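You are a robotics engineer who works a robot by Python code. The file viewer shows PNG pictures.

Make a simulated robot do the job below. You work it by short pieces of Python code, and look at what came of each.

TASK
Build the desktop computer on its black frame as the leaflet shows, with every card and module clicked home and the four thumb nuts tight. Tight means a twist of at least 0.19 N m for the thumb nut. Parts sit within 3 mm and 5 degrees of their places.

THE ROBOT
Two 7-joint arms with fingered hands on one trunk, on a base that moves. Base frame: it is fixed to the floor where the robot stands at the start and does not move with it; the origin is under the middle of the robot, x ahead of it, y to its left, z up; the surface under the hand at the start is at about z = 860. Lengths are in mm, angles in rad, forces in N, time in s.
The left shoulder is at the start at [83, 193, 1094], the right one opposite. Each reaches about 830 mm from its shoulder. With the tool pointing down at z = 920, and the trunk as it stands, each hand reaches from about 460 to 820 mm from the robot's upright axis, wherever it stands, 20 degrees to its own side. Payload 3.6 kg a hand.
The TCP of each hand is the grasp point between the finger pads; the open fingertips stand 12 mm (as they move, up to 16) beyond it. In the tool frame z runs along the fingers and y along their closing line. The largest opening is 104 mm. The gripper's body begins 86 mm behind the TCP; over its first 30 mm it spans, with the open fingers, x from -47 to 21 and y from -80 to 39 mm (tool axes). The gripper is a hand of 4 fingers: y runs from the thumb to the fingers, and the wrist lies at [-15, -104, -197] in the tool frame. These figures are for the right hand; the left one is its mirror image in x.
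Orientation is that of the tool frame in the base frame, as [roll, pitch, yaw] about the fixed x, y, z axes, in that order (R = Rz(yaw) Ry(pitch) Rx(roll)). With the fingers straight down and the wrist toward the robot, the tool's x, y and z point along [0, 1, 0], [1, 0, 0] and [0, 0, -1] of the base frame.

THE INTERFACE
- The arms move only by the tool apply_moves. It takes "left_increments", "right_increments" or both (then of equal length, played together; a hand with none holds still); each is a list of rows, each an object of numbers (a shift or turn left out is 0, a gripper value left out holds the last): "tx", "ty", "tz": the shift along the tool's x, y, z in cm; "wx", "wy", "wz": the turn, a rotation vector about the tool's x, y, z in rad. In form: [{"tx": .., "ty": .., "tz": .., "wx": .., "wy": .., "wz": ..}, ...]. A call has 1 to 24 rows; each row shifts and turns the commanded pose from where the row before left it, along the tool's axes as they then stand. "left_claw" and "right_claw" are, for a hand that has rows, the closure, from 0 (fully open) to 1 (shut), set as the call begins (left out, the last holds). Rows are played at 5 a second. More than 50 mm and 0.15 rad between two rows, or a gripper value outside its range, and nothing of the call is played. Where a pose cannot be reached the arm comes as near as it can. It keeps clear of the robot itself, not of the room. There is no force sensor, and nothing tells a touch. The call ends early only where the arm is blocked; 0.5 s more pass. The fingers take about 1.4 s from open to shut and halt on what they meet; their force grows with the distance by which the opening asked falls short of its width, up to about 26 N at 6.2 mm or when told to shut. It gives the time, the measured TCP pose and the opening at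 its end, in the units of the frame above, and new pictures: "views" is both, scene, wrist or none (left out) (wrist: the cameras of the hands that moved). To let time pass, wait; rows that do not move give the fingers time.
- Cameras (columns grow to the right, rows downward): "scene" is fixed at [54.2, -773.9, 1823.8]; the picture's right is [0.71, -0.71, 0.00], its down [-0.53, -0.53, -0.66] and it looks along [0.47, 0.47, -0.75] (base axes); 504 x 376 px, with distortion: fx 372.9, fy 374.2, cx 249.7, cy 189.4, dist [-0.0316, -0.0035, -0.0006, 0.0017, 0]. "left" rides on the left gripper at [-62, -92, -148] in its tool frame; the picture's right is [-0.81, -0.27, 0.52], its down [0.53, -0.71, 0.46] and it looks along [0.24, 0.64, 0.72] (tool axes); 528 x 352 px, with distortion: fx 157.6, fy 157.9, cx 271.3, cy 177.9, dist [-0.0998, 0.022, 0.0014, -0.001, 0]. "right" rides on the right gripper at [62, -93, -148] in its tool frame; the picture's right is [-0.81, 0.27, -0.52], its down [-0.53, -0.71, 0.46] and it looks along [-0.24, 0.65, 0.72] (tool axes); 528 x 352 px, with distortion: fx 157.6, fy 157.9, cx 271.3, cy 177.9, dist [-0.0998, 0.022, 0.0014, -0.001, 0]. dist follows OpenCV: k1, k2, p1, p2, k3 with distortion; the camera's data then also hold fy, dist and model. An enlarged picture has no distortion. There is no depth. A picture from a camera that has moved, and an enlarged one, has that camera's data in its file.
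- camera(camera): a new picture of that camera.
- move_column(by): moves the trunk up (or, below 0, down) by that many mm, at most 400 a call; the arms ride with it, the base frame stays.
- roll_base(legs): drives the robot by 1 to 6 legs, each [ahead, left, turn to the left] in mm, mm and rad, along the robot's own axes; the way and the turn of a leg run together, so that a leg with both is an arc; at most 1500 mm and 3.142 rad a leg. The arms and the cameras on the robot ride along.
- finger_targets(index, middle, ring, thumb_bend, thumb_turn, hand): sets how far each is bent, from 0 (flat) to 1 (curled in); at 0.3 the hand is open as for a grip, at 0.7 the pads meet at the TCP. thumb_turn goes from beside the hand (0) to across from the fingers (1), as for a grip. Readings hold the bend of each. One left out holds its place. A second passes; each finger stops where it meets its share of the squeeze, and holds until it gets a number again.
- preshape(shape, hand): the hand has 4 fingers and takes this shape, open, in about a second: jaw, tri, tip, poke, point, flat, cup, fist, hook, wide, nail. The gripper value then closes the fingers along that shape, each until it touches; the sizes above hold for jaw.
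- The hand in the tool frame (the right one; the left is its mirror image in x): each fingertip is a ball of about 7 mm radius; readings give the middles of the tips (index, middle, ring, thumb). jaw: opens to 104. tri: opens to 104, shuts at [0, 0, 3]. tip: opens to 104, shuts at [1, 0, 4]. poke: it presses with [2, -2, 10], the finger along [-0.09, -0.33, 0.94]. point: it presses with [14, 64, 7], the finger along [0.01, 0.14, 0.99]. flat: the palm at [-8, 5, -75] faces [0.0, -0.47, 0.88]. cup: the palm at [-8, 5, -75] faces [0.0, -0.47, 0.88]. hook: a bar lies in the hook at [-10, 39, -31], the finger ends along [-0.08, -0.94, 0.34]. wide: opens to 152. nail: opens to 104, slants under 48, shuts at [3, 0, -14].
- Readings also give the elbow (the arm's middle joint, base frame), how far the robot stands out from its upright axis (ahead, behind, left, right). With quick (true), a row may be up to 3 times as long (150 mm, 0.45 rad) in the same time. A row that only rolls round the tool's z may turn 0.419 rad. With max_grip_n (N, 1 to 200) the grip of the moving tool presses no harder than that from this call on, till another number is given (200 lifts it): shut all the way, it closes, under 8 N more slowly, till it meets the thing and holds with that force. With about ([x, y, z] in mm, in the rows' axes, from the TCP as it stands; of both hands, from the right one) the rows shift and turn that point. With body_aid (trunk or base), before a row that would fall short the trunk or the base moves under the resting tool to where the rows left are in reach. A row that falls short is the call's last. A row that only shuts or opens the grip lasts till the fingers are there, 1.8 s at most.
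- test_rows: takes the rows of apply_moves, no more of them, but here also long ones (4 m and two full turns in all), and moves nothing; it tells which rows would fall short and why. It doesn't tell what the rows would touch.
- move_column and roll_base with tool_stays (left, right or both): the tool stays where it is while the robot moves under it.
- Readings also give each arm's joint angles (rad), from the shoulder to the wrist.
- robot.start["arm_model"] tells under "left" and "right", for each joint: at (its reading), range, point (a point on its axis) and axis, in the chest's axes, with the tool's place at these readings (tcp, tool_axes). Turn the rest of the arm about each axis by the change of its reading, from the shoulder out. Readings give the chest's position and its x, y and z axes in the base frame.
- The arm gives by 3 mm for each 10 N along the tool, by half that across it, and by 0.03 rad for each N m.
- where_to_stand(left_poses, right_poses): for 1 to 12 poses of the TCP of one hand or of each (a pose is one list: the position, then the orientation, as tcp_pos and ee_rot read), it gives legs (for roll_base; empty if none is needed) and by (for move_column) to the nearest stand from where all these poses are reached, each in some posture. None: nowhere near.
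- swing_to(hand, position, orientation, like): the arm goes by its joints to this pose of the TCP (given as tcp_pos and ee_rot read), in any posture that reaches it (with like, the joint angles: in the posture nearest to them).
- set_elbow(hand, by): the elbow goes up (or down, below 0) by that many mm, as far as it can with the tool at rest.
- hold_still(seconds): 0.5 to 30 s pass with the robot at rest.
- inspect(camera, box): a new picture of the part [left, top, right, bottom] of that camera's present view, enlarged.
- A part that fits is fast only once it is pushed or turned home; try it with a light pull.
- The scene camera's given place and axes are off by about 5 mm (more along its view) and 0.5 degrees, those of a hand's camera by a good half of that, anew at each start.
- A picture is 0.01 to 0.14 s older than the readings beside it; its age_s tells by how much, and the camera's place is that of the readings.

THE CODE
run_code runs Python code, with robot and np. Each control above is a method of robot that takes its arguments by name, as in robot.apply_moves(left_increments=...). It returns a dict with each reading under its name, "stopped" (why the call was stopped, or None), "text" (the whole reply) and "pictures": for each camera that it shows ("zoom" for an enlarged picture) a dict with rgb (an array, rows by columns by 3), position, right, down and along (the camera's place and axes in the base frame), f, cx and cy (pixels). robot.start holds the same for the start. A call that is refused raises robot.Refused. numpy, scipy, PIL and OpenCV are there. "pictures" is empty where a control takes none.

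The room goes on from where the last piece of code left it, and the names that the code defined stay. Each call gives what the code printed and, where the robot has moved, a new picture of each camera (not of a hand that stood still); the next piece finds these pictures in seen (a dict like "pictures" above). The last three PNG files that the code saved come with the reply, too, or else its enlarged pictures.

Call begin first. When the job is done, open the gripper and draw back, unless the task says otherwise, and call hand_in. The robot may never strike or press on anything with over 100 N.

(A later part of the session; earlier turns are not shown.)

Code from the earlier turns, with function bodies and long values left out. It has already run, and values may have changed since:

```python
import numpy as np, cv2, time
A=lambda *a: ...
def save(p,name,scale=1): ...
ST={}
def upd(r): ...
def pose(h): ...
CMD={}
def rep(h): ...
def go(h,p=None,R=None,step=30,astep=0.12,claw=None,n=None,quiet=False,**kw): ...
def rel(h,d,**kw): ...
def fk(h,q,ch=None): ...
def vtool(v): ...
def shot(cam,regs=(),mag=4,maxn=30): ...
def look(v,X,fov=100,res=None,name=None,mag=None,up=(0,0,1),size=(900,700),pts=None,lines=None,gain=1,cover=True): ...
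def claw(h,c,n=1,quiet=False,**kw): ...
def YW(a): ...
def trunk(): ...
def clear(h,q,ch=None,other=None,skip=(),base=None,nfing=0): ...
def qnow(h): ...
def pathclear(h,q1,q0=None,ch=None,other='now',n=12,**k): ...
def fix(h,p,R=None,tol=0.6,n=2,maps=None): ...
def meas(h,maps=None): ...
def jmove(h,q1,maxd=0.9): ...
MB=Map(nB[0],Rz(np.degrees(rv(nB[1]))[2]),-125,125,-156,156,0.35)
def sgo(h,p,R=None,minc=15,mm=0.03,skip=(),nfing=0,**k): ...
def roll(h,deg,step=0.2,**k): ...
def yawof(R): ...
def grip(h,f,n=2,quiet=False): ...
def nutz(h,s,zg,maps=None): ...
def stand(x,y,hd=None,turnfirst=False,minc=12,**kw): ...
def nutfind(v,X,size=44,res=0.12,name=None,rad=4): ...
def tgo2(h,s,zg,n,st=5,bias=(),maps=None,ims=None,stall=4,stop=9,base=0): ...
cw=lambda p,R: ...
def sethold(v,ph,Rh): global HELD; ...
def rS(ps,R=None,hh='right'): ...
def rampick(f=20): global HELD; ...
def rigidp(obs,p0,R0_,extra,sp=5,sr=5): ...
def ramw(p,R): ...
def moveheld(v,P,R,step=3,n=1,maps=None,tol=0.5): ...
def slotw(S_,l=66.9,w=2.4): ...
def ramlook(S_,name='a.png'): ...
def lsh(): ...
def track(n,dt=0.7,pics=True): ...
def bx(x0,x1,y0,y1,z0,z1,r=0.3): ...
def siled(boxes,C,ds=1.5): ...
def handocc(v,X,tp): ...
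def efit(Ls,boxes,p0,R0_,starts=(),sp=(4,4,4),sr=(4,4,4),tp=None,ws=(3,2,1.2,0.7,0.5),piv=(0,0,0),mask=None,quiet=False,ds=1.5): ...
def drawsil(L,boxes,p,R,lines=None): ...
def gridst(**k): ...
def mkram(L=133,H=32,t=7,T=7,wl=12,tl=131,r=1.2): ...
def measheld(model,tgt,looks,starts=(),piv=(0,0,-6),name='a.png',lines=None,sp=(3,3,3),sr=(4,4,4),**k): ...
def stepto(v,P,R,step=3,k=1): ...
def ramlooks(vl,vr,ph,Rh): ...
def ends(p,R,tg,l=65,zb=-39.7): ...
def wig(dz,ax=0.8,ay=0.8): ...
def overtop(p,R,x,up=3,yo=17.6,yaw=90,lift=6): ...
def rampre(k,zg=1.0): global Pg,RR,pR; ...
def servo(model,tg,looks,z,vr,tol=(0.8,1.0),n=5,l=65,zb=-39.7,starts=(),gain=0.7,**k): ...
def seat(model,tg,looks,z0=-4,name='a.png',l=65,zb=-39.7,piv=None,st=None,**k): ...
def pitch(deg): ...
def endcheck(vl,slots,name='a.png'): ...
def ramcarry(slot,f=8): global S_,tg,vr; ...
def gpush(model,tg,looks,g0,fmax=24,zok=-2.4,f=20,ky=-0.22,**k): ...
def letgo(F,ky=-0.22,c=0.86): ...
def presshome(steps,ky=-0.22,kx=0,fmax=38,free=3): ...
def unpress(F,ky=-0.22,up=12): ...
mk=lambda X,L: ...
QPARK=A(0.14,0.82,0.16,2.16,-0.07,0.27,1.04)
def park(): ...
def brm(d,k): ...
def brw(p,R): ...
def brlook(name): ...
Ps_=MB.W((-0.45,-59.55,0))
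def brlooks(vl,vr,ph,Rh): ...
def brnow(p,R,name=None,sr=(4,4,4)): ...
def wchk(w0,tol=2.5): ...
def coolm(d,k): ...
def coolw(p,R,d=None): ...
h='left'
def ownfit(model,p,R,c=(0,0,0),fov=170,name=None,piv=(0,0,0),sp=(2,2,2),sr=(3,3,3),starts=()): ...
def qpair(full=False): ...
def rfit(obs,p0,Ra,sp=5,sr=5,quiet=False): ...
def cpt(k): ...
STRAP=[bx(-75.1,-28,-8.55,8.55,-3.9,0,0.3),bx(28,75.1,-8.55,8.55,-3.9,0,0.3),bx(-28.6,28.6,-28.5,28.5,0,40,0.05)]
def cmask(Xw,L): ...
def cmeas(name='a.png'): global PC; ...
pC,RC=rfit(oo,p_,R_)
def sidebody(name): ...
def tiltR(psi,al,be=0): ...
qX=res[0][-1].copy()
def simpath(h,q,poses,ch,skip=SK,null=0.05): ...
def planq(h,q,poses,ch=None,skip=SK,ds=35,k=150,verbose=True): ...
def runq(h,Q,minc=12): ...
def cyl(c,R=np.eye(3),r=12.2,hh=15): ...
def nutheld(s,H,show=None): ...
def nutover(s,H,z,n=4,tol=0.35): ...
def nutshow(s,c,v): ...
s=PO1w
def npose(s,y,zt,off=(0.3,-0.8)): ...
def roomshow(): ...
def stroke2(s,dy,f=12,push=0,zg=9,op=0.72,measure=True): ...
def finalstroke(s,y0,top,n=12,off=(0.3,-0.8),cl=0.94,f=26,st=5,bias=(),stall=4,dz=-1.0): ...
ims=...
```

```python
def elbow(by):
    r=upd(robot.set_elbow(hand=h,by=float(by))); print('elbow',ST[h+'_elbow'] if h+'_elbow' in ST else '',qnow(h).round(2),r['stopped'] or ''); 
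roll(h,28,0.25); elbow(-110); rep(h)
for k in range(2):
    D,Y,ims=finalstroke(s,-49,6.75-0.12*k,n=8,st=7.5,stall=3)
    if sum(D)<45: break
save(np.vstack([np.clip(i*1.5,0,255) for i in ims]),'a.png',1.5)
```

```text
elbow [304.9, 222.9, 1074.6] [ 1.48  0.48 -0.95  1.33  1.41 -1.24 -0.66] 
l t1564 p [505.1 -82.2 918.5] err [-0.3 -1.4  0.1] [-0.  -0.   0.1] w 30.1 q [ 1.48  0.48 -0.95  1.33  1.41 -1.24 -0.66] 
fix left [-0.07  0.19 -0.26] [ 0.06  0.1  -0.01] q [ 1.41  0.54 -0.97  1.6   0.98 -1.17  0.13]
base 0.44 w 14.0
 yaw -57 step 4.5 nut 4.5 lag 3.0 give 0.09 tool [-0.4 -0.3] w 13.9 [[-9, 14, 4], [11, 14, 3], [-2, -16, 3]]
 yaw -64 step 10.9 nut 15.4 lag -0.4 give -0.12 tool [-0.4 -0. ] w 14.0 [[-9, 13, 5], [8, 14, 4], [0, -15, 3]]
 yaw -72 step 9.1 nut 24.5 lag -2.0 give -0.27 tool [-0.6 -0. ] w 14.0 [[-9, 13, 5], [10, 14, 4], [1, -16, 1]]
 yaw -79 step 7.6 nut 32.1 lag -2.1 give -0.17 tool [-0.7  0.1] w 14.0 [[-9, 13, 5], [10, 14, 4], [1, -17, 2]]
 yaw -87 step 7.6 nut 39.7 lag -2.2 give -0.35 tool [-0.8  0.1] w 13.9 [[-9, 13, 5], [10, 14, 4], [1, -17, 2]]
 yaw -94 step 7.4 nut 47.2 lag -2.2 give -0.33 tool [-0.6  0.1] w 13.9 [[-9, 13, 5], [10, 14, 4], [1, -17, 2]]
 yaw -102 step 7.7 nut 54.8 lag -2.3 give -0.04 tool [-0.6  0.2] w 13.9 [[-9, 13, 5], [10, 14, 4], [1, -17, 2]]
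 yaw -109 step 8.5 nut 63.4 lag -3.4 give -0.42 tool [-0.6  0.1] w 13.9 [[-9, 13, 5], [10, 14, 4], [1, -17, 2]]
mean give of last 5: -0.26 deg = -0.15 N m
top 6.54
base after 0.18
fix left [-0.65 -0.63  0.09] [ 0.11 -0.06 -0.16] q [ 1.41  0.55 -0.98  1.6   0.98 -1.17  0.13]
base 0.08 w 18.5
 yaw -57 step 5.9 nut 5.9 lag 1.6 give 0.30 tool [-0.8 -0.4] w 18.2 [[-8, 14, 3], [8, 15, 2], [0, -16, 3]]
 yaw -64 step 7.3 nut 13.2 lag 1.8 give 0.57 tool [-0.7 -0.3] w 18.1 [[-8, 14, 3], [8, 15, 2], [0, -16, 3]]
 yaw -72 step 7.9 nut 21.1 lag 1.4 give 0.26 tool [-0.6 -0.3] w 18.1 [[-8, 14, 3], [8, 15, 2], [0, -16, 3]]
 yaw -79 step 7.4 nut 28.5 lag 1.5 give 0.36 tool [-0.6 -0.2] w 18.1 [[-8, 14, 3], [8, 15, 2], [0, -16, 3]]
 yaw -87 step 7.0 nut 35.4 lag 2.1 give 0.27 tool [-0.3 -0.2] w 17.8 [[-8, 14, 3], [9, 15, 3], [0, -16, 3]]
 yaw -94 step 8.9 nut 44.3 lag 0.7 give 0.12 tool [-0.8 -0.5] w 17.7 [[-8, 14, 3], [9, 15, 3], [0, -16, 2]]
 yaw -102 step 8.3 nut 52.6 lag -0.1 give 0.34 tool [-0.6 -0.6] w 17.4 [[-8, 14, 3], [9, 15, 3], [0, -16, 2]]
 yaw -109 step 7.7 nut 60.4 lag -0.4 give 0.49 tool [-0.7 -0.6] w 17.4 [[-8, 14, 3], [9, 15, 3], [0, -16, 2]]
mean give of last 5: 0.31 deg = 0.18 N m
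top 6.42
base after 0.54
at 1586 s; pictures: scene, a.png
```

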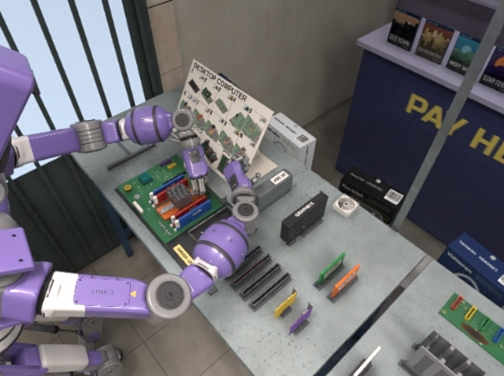

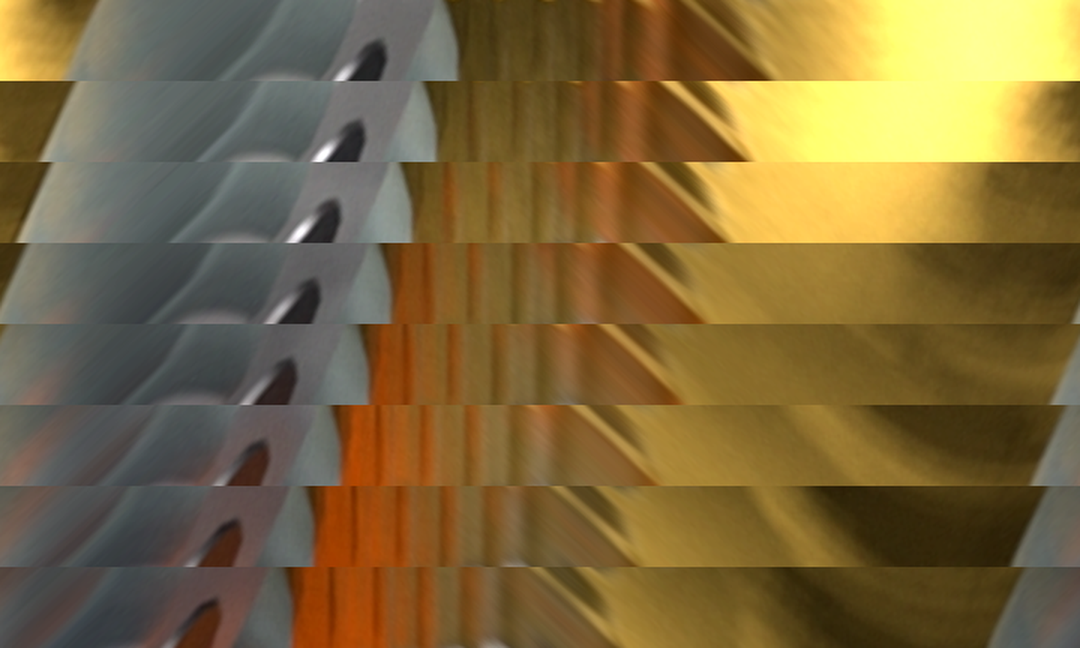

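```python
for k in range(3):
    D,Y,ims=finalstroke(s,-49,6.4-0.12*k,n=8,st=7.5,stall=3,dz=-1.7)
    if sum(D)<50: break
save(np.vstack([np.clip(i*1.5,0,255) for i in ims]),'a.png',1.5)
```

```text
fix left [-0.5   0.71 -0.18] [ 0.05  0.45 -0.04] q [ 1.43  0.56 -1.    1.59  1.   -1.15  0.14]
base 0.47 w 15.2
 yaw -57 step 7.3 nut 7.3 lag 0.2 give 0.00 tool [-0.3 -0.6] w 15.1 [[-8, 15, 3], [10, 14, 3], [0, -16, 3]]
 yaw -65 step 8.2 nut 15.5 lag -0.5 give 0.00 tool [-0.3 -0.6] w 15.1 [[-8, 15, 3], [10, 14, 3], [0, -16, 3]]
 yaw -72 step 8.9 nut 24.4 lag -1.9 give -0.35 tool [-0.3 -0.7] w 15.1 [[-8, 15, 3], [10, 14, 3], [0, -16, 3]]
 yaw -80 step 9.8 nut 34.2 lag -4.2 give -0.20 tool [-0.7 -0.7] w 14.8 [[-8, 15, 2], [10, 14, 3], [0, -16, 4]]
 yaw -87 step 7.8 nut 42.0 lag -4.5 give -0.14 tool [-0.7 -0.7] w 14.8 [[-8, 15, 2], [10, 14, 4], [0, -16, 4]]
 yaw -95 step 7.6 nut 49.6 lag -4.6 give -0.28 tool [-0.7 -0.7] w 14.8 [[-8, 15, 2], [10, 14, 4], [0, -16, 4]]
 yaw -102 step 7.7 nut 57.4 lag -4.9 give 0.11 tool [-0.7 -0.7] w 14.8 [[-8, 15, 2], [10, 14, 4], [0, -16, 4]]
 yaw -110 step 9.0 nut 66.3 lag -6.3 give 0.04 tool [-0.8 -0.6] w 14.8 [[-8, 14, 3], [10, 14, 4], [2, -16, 3]]
mean give of last 5: -0.10 deg = -0.06 N m
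top 6.39
base after 0.39
fix left [ 0.22 -0.12  0.07] [-0.16 -0.01 -0.08] q [ 1.44  0.56 -1.04  1.6   1.01 -1.13  0.16]
base 0.36 w 13.4
 yaw -57 step 8.4 nut 8.4 lag -0.9 give -0.10 tool [0.4 1. ] w 13.4 [[-9, 13, 4], [7, 13, 4], [0, -17, 2]]
 yaw -64 step 8.1 nut 16.5 lag -1.5 give -0.15 tool [0.3 1.1] w 13.4 [[-9, 13, 2], [7, 13, 4], [0, -19, 3]]
 yaw -72 step 7.5 nut 24.0 lag -1.5 give -0.21 tool [0.4 1. ] w 13.4 [[-9, 13, 2], [7, 13, 4], [0, -17, 3]]
 yaw -79 step 7.7 nut 31.6 lag -1.6 give -0.28 tool [0.3 1. ] w 13.4 [[-9, 13, 2], [7, 13, 4], [0, -17, 3]]
 yaw -87 step -0.3 nut 31.3 lag 6.2 give -0.10 tool [0.8 0.7] w 13.9 [[-9, 14, 4], [8, 13, 4], [-2, -17, 3]]
 yaw -94 step 11.0 nut 42.3 lag 2.7 give -0.03 tool [1.3 0.8] w 12.4 [[-10, 13, 3], [7, 12, 4], [-2, -17, 3]]
 yaw -102 step 8.8 nut 51.0 lag 1.5 give 0.08 tool [1.1 0.7] w 12.3 [[-10, 13, 3], [7, 12, 4], [0, -17, 3]]
 yaw -109 step 10.6 nut 61.6 lag -1.6 give -0.21 tool [0.9 0.7] w 12.2 [[-10, 13, 3], [8, 14, 5], [0, -17, 3]]
mean give of last 5: -0.11 deg = -0.06 N m
top 6.16
base after 0.14
fix left [-0.47  0.23 -0.37] [-0.33 -0.18  0.01] q [ 1.46  0.58 -1.07  1.6   1.02 -1.1   0.17]
base 0.17 w 15.6
 yaw -57 step 3.8 nut 3.8 lag 3.7 give 0.46 tool [ 0.2 -0.3] w 15.7 [[-9, 14, 3], [8, 13, 3], [-2, -16, 3]]
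 yaw -64 step 5.8 nut 9.6 lag 5.4 give 0.59 tool [ 0.5 -0.4] w 15.7 [[-9, 15, 3], [8, 13, 3], [-2, -16, 3]]
 yaw -72 step 8.7 nut 18.3 lag 4.2 give 0.41 tool [ 0.2 -0.6] w 15.4 [[-9, 15, 3], [9, 16, 3], [-1, -15, 4]]
 yaw -79 step 7.3 nut 25.6 lag 4.4 give 0.22 tool [ 0.1 -0.5] w 15.3 [[-9, 14, 2], [9, 16, 3], [-1, -15, 4]]
 yaw -87 step 8.6 nut 34.2 lag 3.3 give 0.43 tool [-0.2 -0.5] w 15.4 [[-9, 14, 2], [9, 16, 3], [0, -16, 3]]
 yaw -94 step 7.3 nut 41.5 lag 3.5 give 0.45 tool [ 0.  -0.5] w 15.4 [[-9, 14, 2], [9, 16, 3], [0, -16, 3]]
 yaw -102 step 7.7 nut 49.2 lag 3.3 give 0.47 tool [ 0.  -0.6] w 15.4 [[-9, 14, 2], [9, 16, 3], [0, -16, 3]]
 yaw -109 step 7.4 nut 56.5 lag 3.5 give 0.41 tool [ 0.3 -0.7] w 15.5 [[-8, 15, 3], [9, 16, 3], [-1, -16, 4]]
mean give of last 5: 0.40 deg = 0.23 N m
top 6.23
base after 0.26
at 1622 s; pictures: scene, a.png
```

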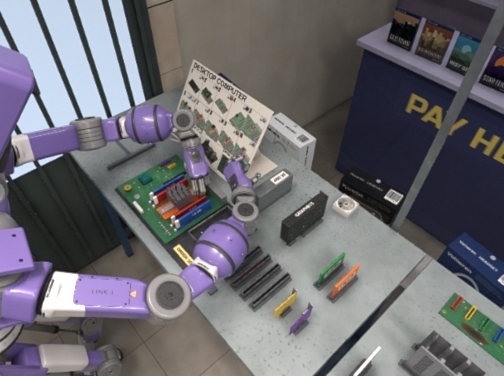

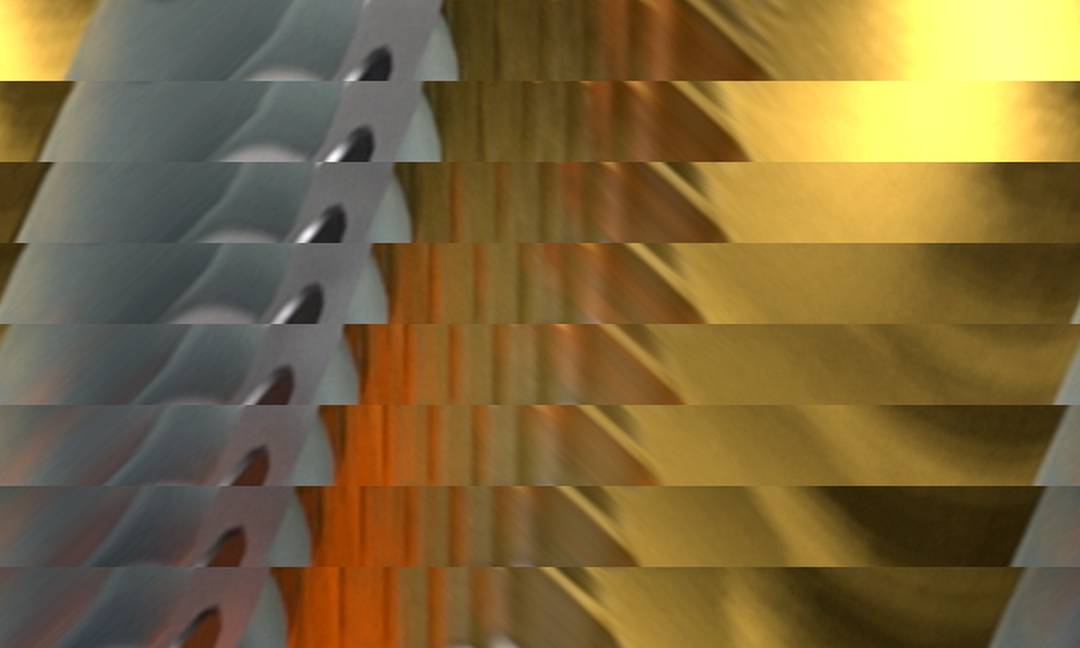

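```python
def finalstroke(s,y0,top,n=12,off=(0.3,-0.8),cl=0.94,f=26,st=5,bias=(),stall=4,dz=-1.7,b=0.28):
    p,R=npose(s,y0,top+dz,off); d=y0-yawof(CMD[h][1])
    if abs(d)>1: roll(h,d,0.25)
    for i in range(2):
        pm=meas(h,[MB])[0]
        if np.linalg.norm(p-pm)<0.5: break
        go(h,CMD[h][0]+p-pm,R,quiet=True)
    claw(h,cl,max_grip_n=f,quiet=True); claw(h,cl,n=3,quiet=True); print('w',ST[h+'_width'])
    ims=[]; D,Y=tgo2(h,s,s[2]+top,n,st=st,base=b,ims=ims,bias=bias,stall=stall)
    z,e,v,im=nutz(h,s,s[2]+top); print('top %.2f'%(z-s[2]))
    claw(h,0.72,quiet=True)
    b2=yawof(meas(h,[MB])[1])-yawof(CMD[h][1]); print('base after %.2f'%b2)
    return D,Y,ims
for k in range(2):
    D,Y,ims=finalstroke(s,-49,6.1,n=12,st=5,stall=4)
    if sum(D)<45: break
save(np.vstack([np.clip(i*1.5,0,255) for i in ims]),'a.png',1.3)
```

```text
w 12.1
 yaw -54 step 0.3 nut 0.3 lag 4.7 give 0.22 tool [0.6 0.9] w 11.7 [[-9, 13, 4], [8, 13, 4], [-2, -17, 3]]
 yaw -59 step 2.2 nut 2.5 lag 7.5 give 0.23 tool [0.1 0.7] w 11.7 [[-9, 13, 4], [10, 14, 4], [-3, -18, 3]]
 yaw -64 step 3.7 nut 6.2 lag 8.8 give 0.33 tool [0.2 0.5] w 11.9 [[-9, 13, 4], [10, 14, 4], [-3, -18, 3]]
 yaw -69 step 3.5 nut 9.7 lag 10.3 give 0.35 tool [0.  0.3] w 11.9 [[-9, 13, 4], [10, 14, 4], [-3, -18, 3]]
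 yaw -74 step 5.1 nut 14.8 lag 10.2 give 0.64 tool [-0.   0.5] w 11.7 [[-9, 14, 4], [10, 14, 4], [-3, -18, 3]]
 yaw -79 step 6.9 nut 21.7 lag 8.3 give 0.13 tool [-0.4  0.4] w 12.0 [[-9, 14, 4], [10, 14, 4], [-1, -18, 2]]
 yaw -84 step 5.8 nut 27.5 lag 7.5 give 0.34 tool [-0.7  0.4] w 11.8 [[-9, 14, 4], [10, 14, 4], [0, -17, 3]]
 yaw -89 step 4.6 nut 32.1 lag 7.9 give 0.28 tool [-0.7  0.3] w 11.8 [[-9, 14, 4], [10, 14, 4], [0, -17, 3]]
 yaw -94 step 4.1 nut 36.3 lag 8.7 give 0.65 tool [-0.6  0.3] w 11.8 [[-9, 14, 4], [10, 14, 4], [0, -17, 3]]
 yaw -99 step 0.4 nut 36.7 lag 13.3 give -0.23 tool [1.8 7.3] w 6.6 [[-9, 8, 3], [9, 8, 2], [13, 5, -5]]
mean give of last 5: 0.23 deg = 0.14 N m
top 6.37
base after 0.19
at 1635 s; pictures: scene, left, a.png
```

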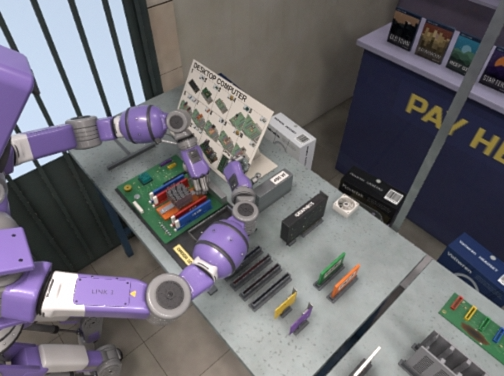

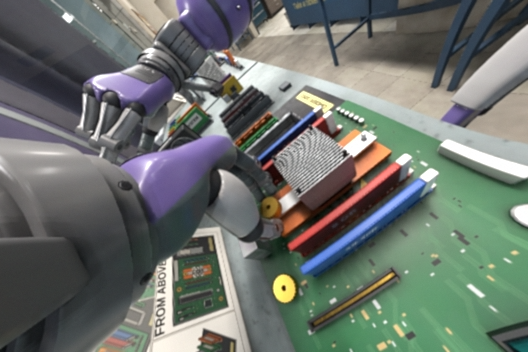

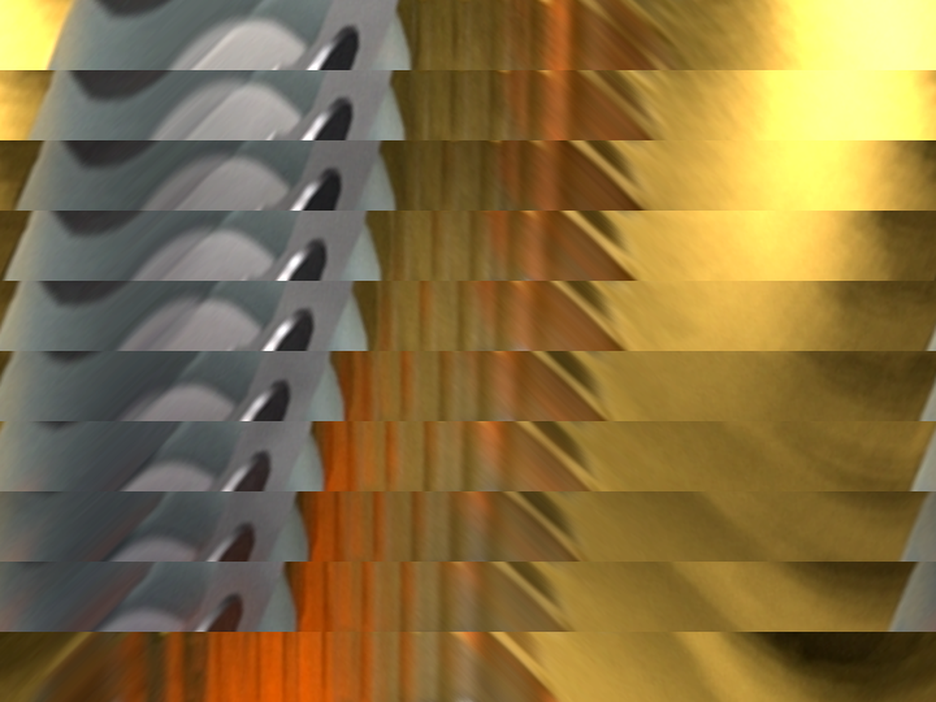

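```python
for k in range(2):
    D,Y,ims=finalstroke(s,-60,6.1,n=8,st=5,stall=4,off=(-2.2,-0.5),dz=-2.3)
    if sum(D)<15: break
save(np.vstack([np.clip(i*1.5,0,255) for i in ims]),'a.png',1.3)
```

```text
w 15.7
 yaw -65 step -0.2 nut -0.2 lag 5.2 give 0.23 tool [ 4.4 -0.7] w 15.6 [[-9, 16, 4], [9, 12, 2], [-1, -15, 2]]
 yaw -70 step 0.7 nut 0.5 lag 9.5 give 0.33 tool [ 4.7 -0.8] w 15.6 [[-9, 17, 4], [9, 12, 2], [-2, -16, 3]]
 yaw -75 step 0.6 nut 1.1 lag 13.9 give 0.70 tool [ 4.7 -1.3] w 16.2 [[-8, 16, 4], [9, 10, 0], [-3, -15, 1]]
 yaw -80 step 0.5 nut 1.6 lag 18.4 give 0.40 tool [ 4.9 -1.6] w 15.4 [[-8, 18, 4], [8, 10, 2], [-4, -15, 3]]
 yaw -85 step 0.2 nut 1.8 lag 23.2 give 0.56 tool [ 5.9 -1.4] w 14.3 [[-8, 18, 4], [9, 9, 2], [6, -12, 1]]
mean give of last 5: 0.44 deg = 0.26 N m
top 6.36
base after 0.14
at 1644 s; pictures: scene, left, a.png
```

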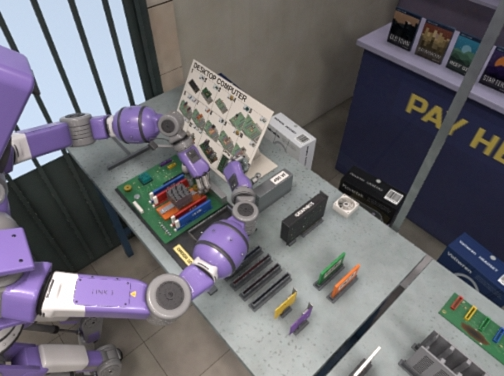

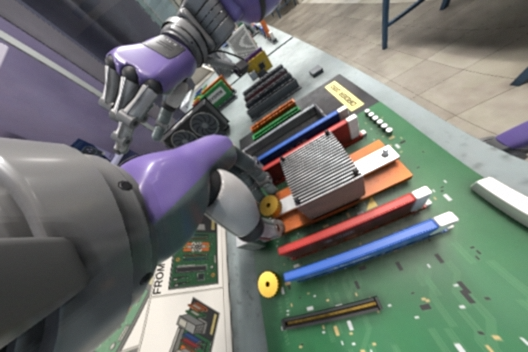

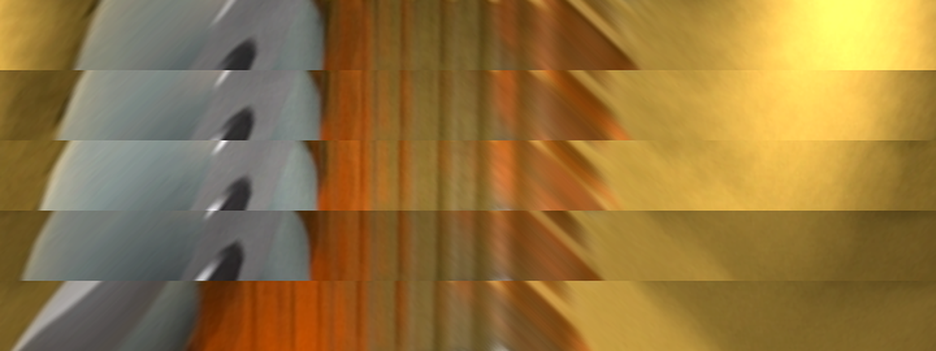

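```python
for k,off in enumerate([(0.3,-0.8),(1.3,-0.8)]):
    D,Y,ims=finalstroke(s,-60,6.1,n=8,st=5,stall=4,off=off,dz=-2.0)
save(np.vstack([np.clip(i*1.5,0,255) for i in ims]),'a.png',1.3)
```

```text
w 16.2
 yaw -65 step 0.7 nut 0.7 lag 4.3 give -0.07 tool [-2.1  0.2] w 16.2 [[-8, 12, 3], [10, 15, 4], [-1, -15, 2]]
 yaw -70 step 0.0 nut 0.7 lag 9.3 give 0.15 tool [-1.9  0.2] w 16.1 [[-8, 12, 3], [10, 15, 3], [-2, -16, 2]]
 yaw -75 step 0.5 nut 1.2 lag 13.8 give 0.24 tool [-2.   0.6] w 16.0 [[-8, 12, 3], [10, 15, 3], [-3, -16, 2]]
 yaw -80 step -0.2 nut 1.0 lag 19.0 give 0.34 tool [-1.7  0.7] w 15.2 [[-8, 12, 3], [10, 13, 2], [-4, -16, 2]]
 yaw -85 step 1.2 nut 2.2 lag 22.8 give 0.31 tool [-2.2  0.8] w 15.3 [[-8, 12, 3], [11, 13, 4], [-4, -16, 2]]
mean give of last 5: 0.20 deg = 0.11 N m
top 6.35
base after 0.25
w 17.9
 yaw -65 step 0.0 nut 0.0 lag 5.0 give 0.18 tool [-1.5 -0.9] w 17.8 [[-8, 15, 3], [10, 15, 3], [-2, -15, 2]]
 yaw -70 step 0.5 nut 0.5 lag 9.5 give 0.16 tool [-1.  -0.8] w 17.9 [[-8, 15, 3], [10, 15, 3], [-4, -15, 2]]
 yaw -75 step 0.1 nut 0.5 lag 14.5 give 0.15 tool [-1.7 -0.4] w 17.8 [[-9, 14, 3], [10, 15, 3], [-4, -15, 2]]
 yaw -80 step 0.2 nut 0.8 lag 19.2 give 0.31 tool [-1.9 -0.6] w 18.1 [[-9, 14, 2], [10, 15, 3], [-4, -15, 2]]
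 yaw -85 step 0.2 nut 1.0 lag 24.0 give 0.70 tool [-2.1 -0.3] w 17.7 [[-10, 13, 3], [10, 15, 3], [-4, -15, 2]]
mean give of last 5: 0.30 deg = 0.17 N m
top 6.41
base after 0.39
at 1660 s; pictures: scene, a.png
```

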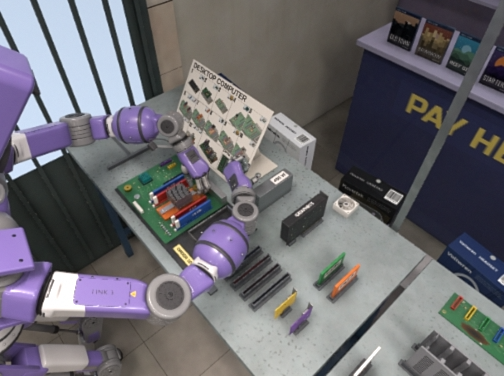

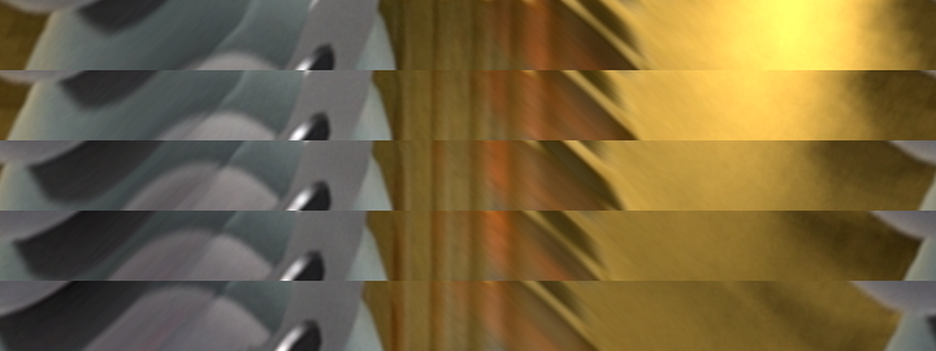

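```python
D,Y,ims=finalstroke(s,-49,6.2,n=11,st=5,stall=12,off=(0.3,-0.8),dz=-1.3)
save(np.vstack([np.clip(i*1.5,0,255) for i in ims]),'a.png',1.3)
```

```text
w 19.1
 yaw -54 step 0.4 nut 0.4 lag 4.6 give 0.24 tool [-0.1 -0.9] w 19.2 [[-8, 15, 3], [10, 14, 4], [-1, -16, 2]]
 yaw -59 step 0.4 nut 0.8 lag 9.2 give 0.06 tool [ 0.3 -0.6] w 18.7 [[-8, 15, 3], [10, 14, 4], [-2, -16, 2]]
 yaw -64 step 0.6 nut 1.4 lag 13.6 give 0.33 tool [ 0.4 -0.3] w 18.5 [[-8, 15, 3], [10, 13, 4], [-3, -16, 1]]
 yaw -69 step 3.0 nut 4.5 lag 15.5 give 0.34 tool [ 1.  -0.2] w 18.1 [[-8, 15, 3], [9, 13, 3], [-3, -16, 1]]
 yaw -74 step 4.2 nut 8.7 lag 16.3 give 0.34 tool [-0.3 -0.7] w 18.6 [[-8, 16, 3], [12, 14, 3], [-2, -16, 2]]
 yaw -79 step 2.6 nut 11.3 lag 18.7 give 0.54 tool [-0.5 -0.9] w 18.6 [[-10, 14, 3], [10, 13, 4], [-2, -16, 2]]
 yaw -84 step 4.8 nut 16.1 lag 18.9 give 0.39 tool [ 1.4 -0. ] w 17.8 [[-10, 14, 3], [9, 13, 2], [16, -6, -4]]
mean give of last 5: 0.39 deg = 0.23 N m
top 6.46
base after 0.28
at 1669 s; pictures: scene, left, a.png
```

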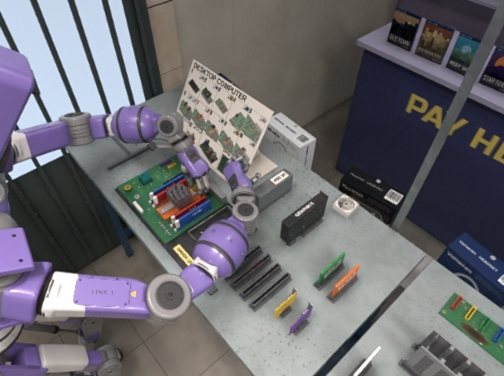

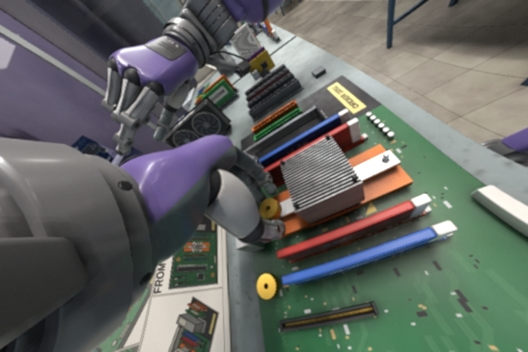

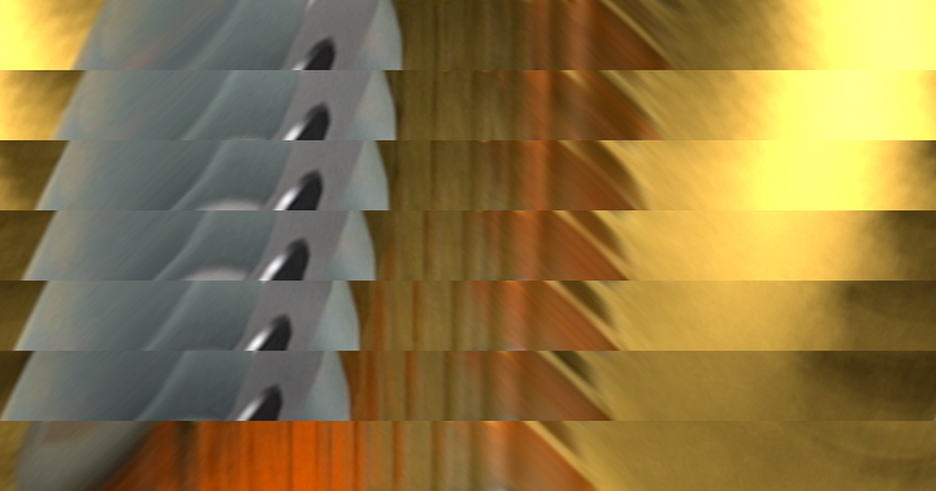

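```python
for k,off in enumerate([(1.5,-0.8),(1.5,-0.3)]):
    D,Y,ims=finalstroke(s,-49,6.2,n=11,st=5,stall=12,off=off,dz=-1.5)
save(np.vstack([np.clip(i*1.5,0,255) for i in ims]),'a.png',1.3)
```

```text
w 17.1
 yaw -54 step -1.4 nut -1.4 lag 6.4 give -0.07 tool [-1.5 -0.4] w 17.1 [[-8, 14, 3], [9, 15, 3], [-2, -16, 2]]
 yaw -59 step 0.4 nut -1.0 lag 11.0 give 0.43 tool [-1.1 -0.4] w 17.2 [[-9, 14, 3], [9, 15, 3], [-4, -16, 2]]
 yaw -64 step 0.9 nut -0.0 lag 15.0 give 0.40 tool [-1.5 -0.4] w 17.2 [[-10, 13, 3], [9, 15, 3], [-4, -16, 2]]
 yaw -69 step 1.3 nut 1.3 lag 18.7 give 0.41 tool [-1.7 -0.1] w 17.2 [[-10, 13, 3], [9, 15, 3], [-3, -17, 2]]
 yaw -74 step 0.7 nut 1.9 lag 23.1 give 0.55 tool [-0.9 -0.4] w 17.2 [[-8, 15, 4], [9, 14, 3], [-1, -16, 3]]
 yaw -79 step 0.8 nut 2.7 lag 27.3 give 0.74 tool [-0.4 -0.4] w 17.2 [[-8, 15, 4], [9, 14, 3], [-1, -16, 3]]
 yaw -84 step 3.2 nut 5.9 lag 29.1 give 0.74 tool [-0.4 -0.5] w 16.7 [[-9, 15, 2], [10, 14, 3], [-1, -16, 3]]
 yaw -89 step 3.8 nut 9.7 lag 30.3 give 0.59 tool [-0.4 -0.6] w 16.7 [[-9, 15, 2], [10, 14, 3], [-1, -16, 3]]
 yaw -94 step 3.4 nut 13.1 lag 31.9 give 0.61 tool [-0.5 -0.6] w 16.7 [[-9, 15, 2], [10, 14, 3], [-1, -16, 3]]
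 yaw -99 step 1.2 nut 14.3 lag 35.7 give 0.21 tool [1.9 4.8] w 13.7 [[-8, 11, 2], [9, 10, 1], [13, 6, -8]]
mean give of last 5: 0.58 deg = 0.34 N m
top 6.36
base after 0.33
w 19.3
 yaw -54 step -0.7 nut -0.7 lag 5.7 give 0.37 tool [-1.2 -1. ] w 19.3 [[-8, 15, 3], [10, 15, 3], [-1, -14, 2]]
 yaw -59 step -0.3 nut -1.0 lag 11.0 give 0.43 tool [-0.5 -1. ] w 19.2 [[-8, 15, 3], [10, 15, 3], [-2, -15, 3]]
 yaw -64 step 1.1 nut 0.1 lag 14.9 give 0.40 tool [ 0.1 -0.7] w 19.3 [[-8, 15, 3], [8, 13, 4], [-3, -16, 1]]
 yaw -69 step 0.6 nut 0.7 lag 19.3 give 0.20 tool [-2.9 -0.6] w 19.5 [[-8, 13, 2], [9, 16, 3], [-1, -14, 2]]
 yaw -74 step -0.2 nut 0.5 lag 24.5 give 0.12 tool [-3.5 -0.6] w 18.2 [[-9, 12, 2], [9, 16, 3], [-2, -15, 2]]
 yaw -79 step -0.1 nut 0.4 lag 29.6 give 0.34 tool [-3.9 -0.4] w 18.2 [[-9, 12, 2], [9, 16, 3], [-2, -15, 2]]
 yaw -84 step 0.5 nut 0.9 lag 34.1 give 0.47 tool [-5.  -0.3] w 19.3 [[-8, 12, 2], [10, 15, 3], [-2, -15, 2]]
 yaw -89 step 0.2 nut 1.1 lag 38.9 give 0.37 tool [-6.6  0.1] w 18.1 [[-8, 9, 2], [8, 16, 4], [-1, -14, 4]]
 yaw -94 step 1.7 nut 2.7 lag 42.3 give 0.25 tool [-6.7  0.2] w 18.1 [[-8, 10, 1], [10, 16, 3], [-2, -14, 1]]
 yaw -99 step 1.6 nut 4.3 lag 45.7 give 0.36 tool [-6.3  0.4] w 18.5 [[-8, 10, 1], [10, 16, 3], [-3, -13, 1]]
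 yaw -104 step 2.4 nut 6.7 lag 48.3 give 0.56 tool [-6.2  0.5] w 18.6 [[-8, 10, 1], [10, 16, 3], [-5, -13, 2]]
mean give of last 5: 0.40 deg = 0.23 N m
top 7.56
base after 0.26
at 1692 s; pictures: scene, left, a.png
```

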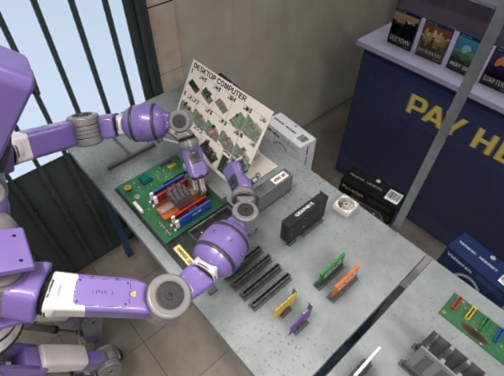

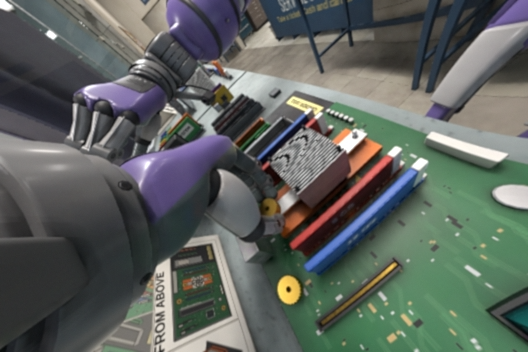

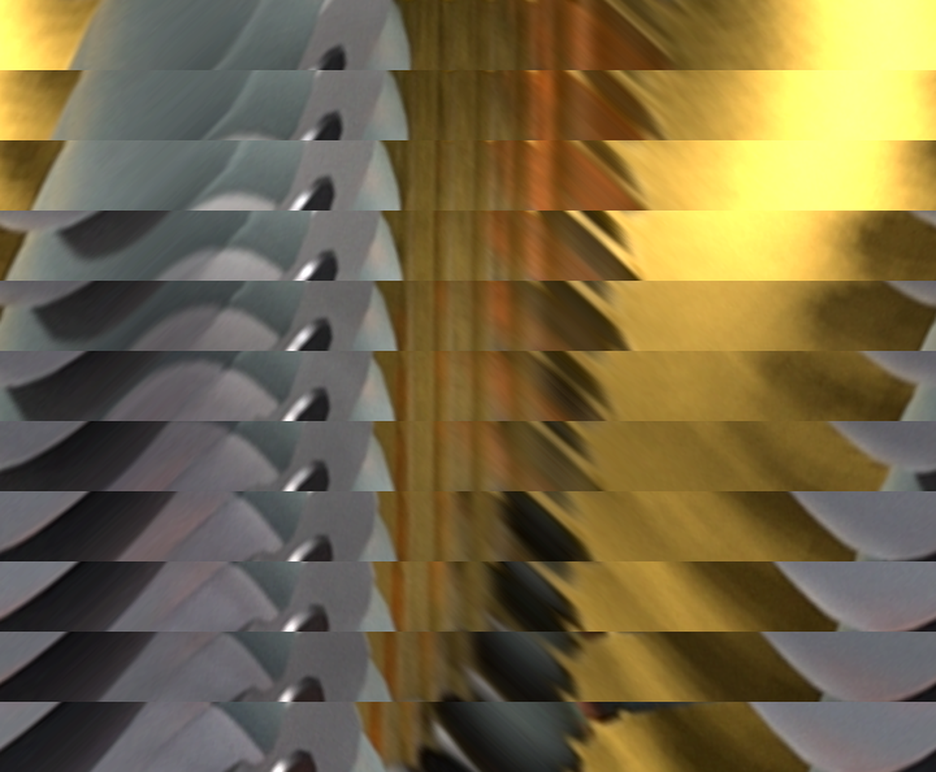

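```python
roll(h,20,0.2)
rel(h,(0,0,55),step=10)
vl,vr=qpair(); z,e,v,im=nutz(h,s,s[2]+6.3); print(z-s[2],e)
La=look(vl,s+A(-30,0,5),150,size=(1000,700),gain=1.4); Lb=look(vr,Ps_+A(0,0,30),200,size=(900,700),gain=1.4)
save(np.hstack([La.im,drawsil(Lb,STRAP,pC,RC)]),'a.png')
sgo(h,A(520,80,1010),YW(-70),step=25,skip=('low','cool2'))
print(pathclear('right',QPARK)); jmove('right',QPARK,0.7)
print(pathclear('left',qX),fk('left',qX)[0],trunk())
```

```text
l t1694 p [505.2 -80.8 973. ] err [-0.1 -0.1  0.8] [-0.1  0.4 -0. ] w 28.6 q [ 1.68  0.53 -1.14  1.32  1.62 -1.23 -0.65] 
6.565505998712979 0.039946901430138626
l t1696 p [ 520.2   78.5 1009.1] err [ 0.2 -1.5 -0.9] [-0.2  0.1 -0.1] w 28.6 q [ 1.67  0.94 -1.07  1.5   1.72 -1.24 -0.61] 
(np.float64(27.439088952564234), 'low')
refused at leg 1 of 2 it found no way there; nothing moved
(np.float64(44.03069286810454), 'low') [532.047 253.457 959.113] 111.0
at 1696 s; pictures: scene, left, a.png
```

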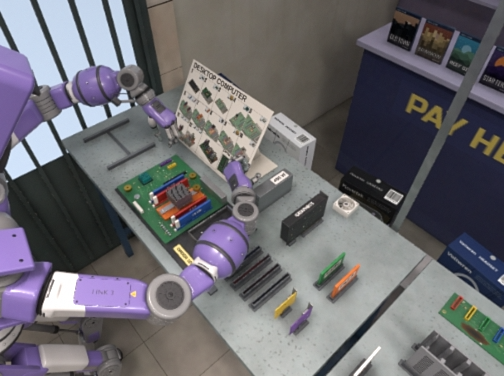

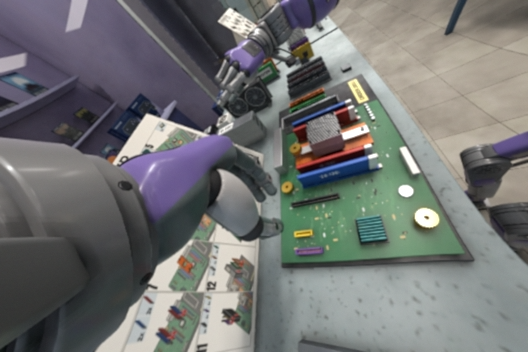

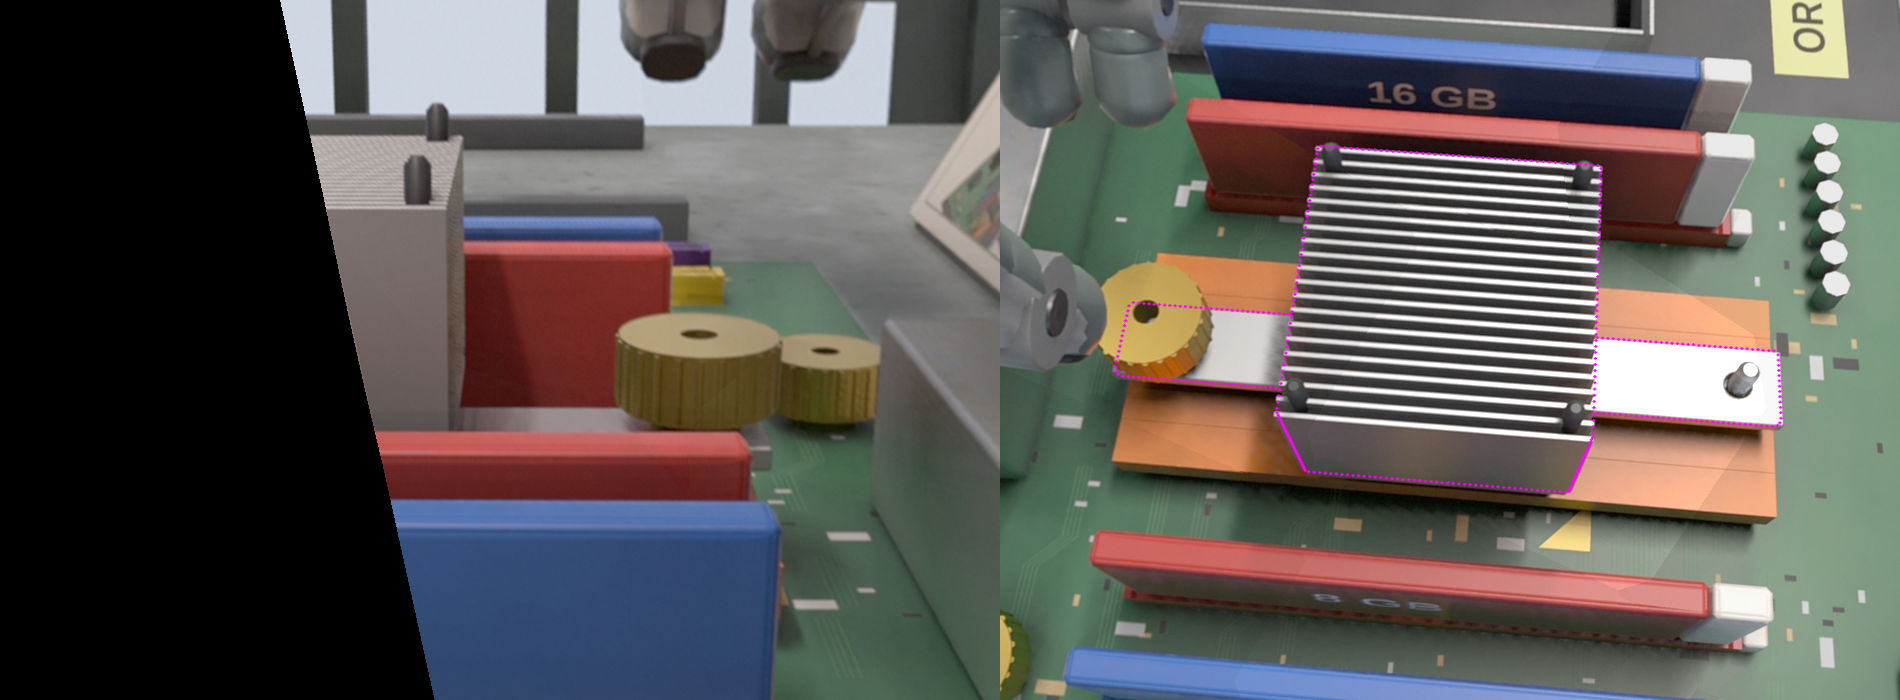

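```python
sgo('right',CMD['right'][0]+A(-80,-40,70),step=25)
print(pathclear('right',QPARK)); ok=jmove('right',QPARK,0.5)
if ok:
    jmove('left',qX,0.6)
    claw('left',0.62,max_grip_n=200)
    stand(-70,-20,-22)
    stand(-50,185,-22); print(clear('left',qnow('left')),trunk())
    stand(80,177,-22); print(clear('left',qnow('left')))
    stand(185,166,-22); print(clear('left',qnow('left')),clear('right',qnow('right')),pose('left')[0])
    v=shot('left'); c,im=nutfind(v,A(862,298.3,873.6),name='a.png'); print(c)
    Q=planq('left',qnow('left'),[(c+A(0,0,28),YW(-65)),(c+A(0,0,6),YW(-65))],ds=22)
```

```text
r t1698 p [ 536.9 -252.5 1096.4] err [ 0.2 -2.  -0.8] [-0.3  0.  -0.2] w 64.6 q [ 1.58  0.9  -1.19  1.56 -0.36  0.44  0.68] 
(np.float64(87.89340643821768), 'low')
r t1699 p [ 482.7 -232.9 1090.2] err [-0.8  0.1  0.2] [ 0.1  0.1 -0. ] w 64.6 q [ 1.31  0.98 -1.05  1.76  0.29  0.39  0.35] 
r t1700 p [ 425.3 -275.3 1089.5] err [0.5 0.7 0.3] [ 0.1 -0.   0. ] w 64.6 q [ 0.8   1.06 -0.62  1.96  0.66  0.4   0.21] 
r t1702 p [ 351.3 -339.4 1087.7] err [-0.7  0.2 -0.7] [-0.  -0.2  0.1] w 64.6 q [0.11 0.94 0.1  2.15 0.45 0.3  0.56] 
l t1704 p [ 543.9   94.9 1027. ] err [-1.   0.9  1.2] [-0.1  0.   0. ] w 28.6 q [ 1.45  0.83 -0.63  1.5   1.45 -1.4  -0.63] 
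l t1705 p [ 556.5  156.4 1011.9] err [-0.4  0.4 -0.9] [-0.1  0.3  0. ] w 28.6 q [ 1.22  0.73 -0.21  1.5   1.19 -1.55 -0.64] 
l t1706 p [531.3 255.5 959.5] err [0.3 0.9 0.6] [-0.  -0.  -0.2] w 28.6 q [ 1.    0.63  0.22  1.5   0.94 -1.71 -0.66] 
left claw 0.62 w 37.6 [[-9.2, 27.4, 3.7], [9.1, 26.9, 4.1], [24.2, -6.9, -56.3], [-0.2, -27.3, 2.5]] [0.55, 0.55, 0.95, 0.56, 1.0] 
base [-67.9   -15.6   -22.231] t 1708.4 out [597.0, 260.0, 527.0, 524.0] 
base [-51.8   181.3   -22.116] t 1711.0 out [597.0, 260.0, 527.0, 524.0] 
(np.float64(30.614304437732983), 'wall') 111.0
base [ 81.5   180.9   -22.288] t 1712.7 out [598.0, 260.0, 527.0, 524.0] 
(np.float64(27.126271788137046), 'wall')
base [177.4  165.2  -22.46] t 1714.2 out [598.0, 260.0, 527.0, 524.0] 
(np.float64(32.05658111872012), 'low') (np.float64(70.64742842805583), 'low') [827.7 325.4 958.4]
[860.94  298.771 873.6  ]
[835. 319. 944.] m0.30 clr 46 wall [ 1.03  0.59  0.23  1.42  0.9  -1.71 -0.77]
[844. 312. 930.] m0.33 clr 50 wall [ 1.06  0.58  0.2   1.32  0.91 -1.68 -0.85]
[852. 305. 916.] m0.36 clr 55 wall [ 1.1   0.57  0.16  1.22  0.92 -1.65 -0.95]
[861. 299. 902.] m0.38 clr 60 wall [ 1.15  0.56  0.13  1.11  0.93 -1.62 -1.05]
[861. 299. 880.] m0.43 clr 61 wall [ 1.13  0.55  0.13  1.07  0.93 -1.58 -1.08]
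at 1714 s; pictures: scene, right, left, a.png
```

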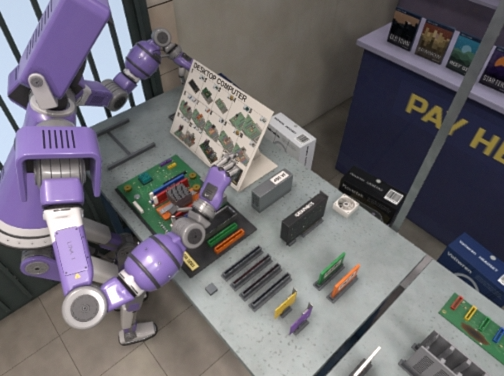

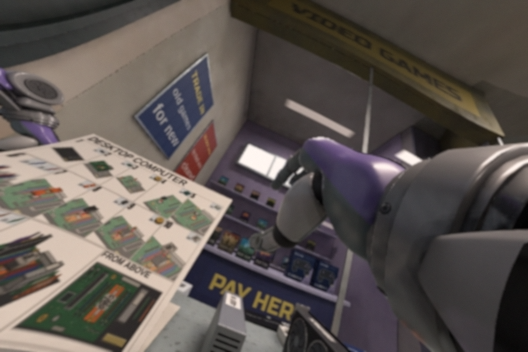

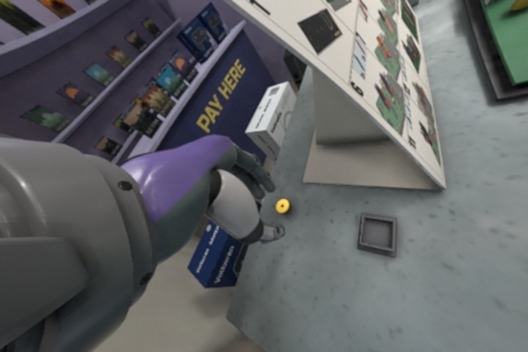

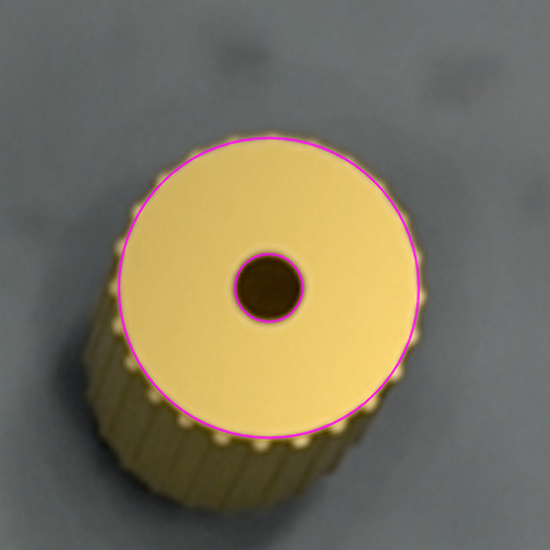

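```python
runq('left',Q[:-1],minc=20)
v=shot('left'); c,im=nutfind(v,c); print(c); NC=c.copy(); RD=YW(-65); pg=NC+A(0,0,-0.2)-RD@A(0.3,0.3,0)
runq('left',planq('left',qnow('left'),[(pg+A(0,0,6),RD)],ds=12,verbose=False),minc=20)
fix('left',pg+A(0,0,6),RD,n=1); rel('left',(0,0,-6),step=3); fix('left',pg,RD,n=1)
claw('left',0.72,max_grip_n=10); grip('left',10)
v=shot('left'); c,im0=nutfind(v,NC); pt,Rt=vtool(v); H0=Rt.T@(c-pt); print('nut in tool',H0)
rel('left',(0,0,12),step=3)
upd(robot.hold_still(seconds=2))
v=shot('left'); pt,Rt=vtool(v); c,im1=nutfind(v,pt+Rt@H0); print('nut in tool',Rt.T@(c-pt),ST['left_width'],ST['left_fingertips'])
save(np.hstack([im0,im1]),'a.png',1.4)
```

```text
l t1718 p [860.6 298.3 901.3] err [-0.3 -0.5 -0.3] [-0.1 -0.1  0. ] w 37.6 q [ 1.15  0.57  0.1   1.1   0.96 -1.61 -1.04] 
clear (np.float64(59.41777799323114), 'wall')
[860.511 297.896 873.6  ]
l t1719 p [860.7 296.4 880.1] err [ 0.6 -1.7  0.7] [-0.1  0.  -0.1] w 37.6 q [ 1.12  0.56  0.1   1.07  0.95 -1.56 -1.07] 
clear (np.float64(60.05652463693377), 'wall')
fix left [-0.39  1.46 -0.3 ] [-0.08  0.   -0.12] q [ 1.12  0.56  0.1   1.07  0.96 -1.56 -1.08]
l t1720 p [859.8 299.4 873.3] err [-0.2  0.5 -0.1] [-0.1  0.  -0.2] w 37.6 q [ 1.12  0.56  0.1   1.06  0.95 -1.55 -1.08] 
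fix left [-0.17 -0.04 -0.39] [-0.03 -0.   -0.12] q [ 1.12  0.56  0.1   1.06  0.95 -1.55 -1.08]
left claw 0.72 w 31.0 [[-8.3, 21.5, 4.1], [9.6, 21.7, 4.2], [24.2, -6.9, -56.3], [0.0, -22.1, 2.7]] [0.59, 0.59, 0.95, 0.58, 1.0] 
left claw 1.0 w 17.5 [[-8.1, 14.8, 3.8], [9.1, 14.9, 3.5], [25.5, -6.4, -63.0], [0.3, -17.0, 3.2]] [0.63, 0.64, 1.0, 0.63, 1.0] 
nut in tool [ 1.308  1.121 -0.27 ]
l t1724 p [860.6 296.9 884.2] err [ 0.1 -1.  -1.6] [-0.2 -0.  -0.4] w 18.1 q [ 1.13  0.56  0.1   1.09  0.96 -1.57 -1.06] 
nut in tool [ 1.687  0.666 -0.27 ] 16.4 [[-8.1, 14.8, 3.8], [9.0, 16.0, 4.3], [25.1, -3.1, -65.4], [0.8, -16.7, 3.3]]
at 1727 s; pictures: scene, left, a.png
```

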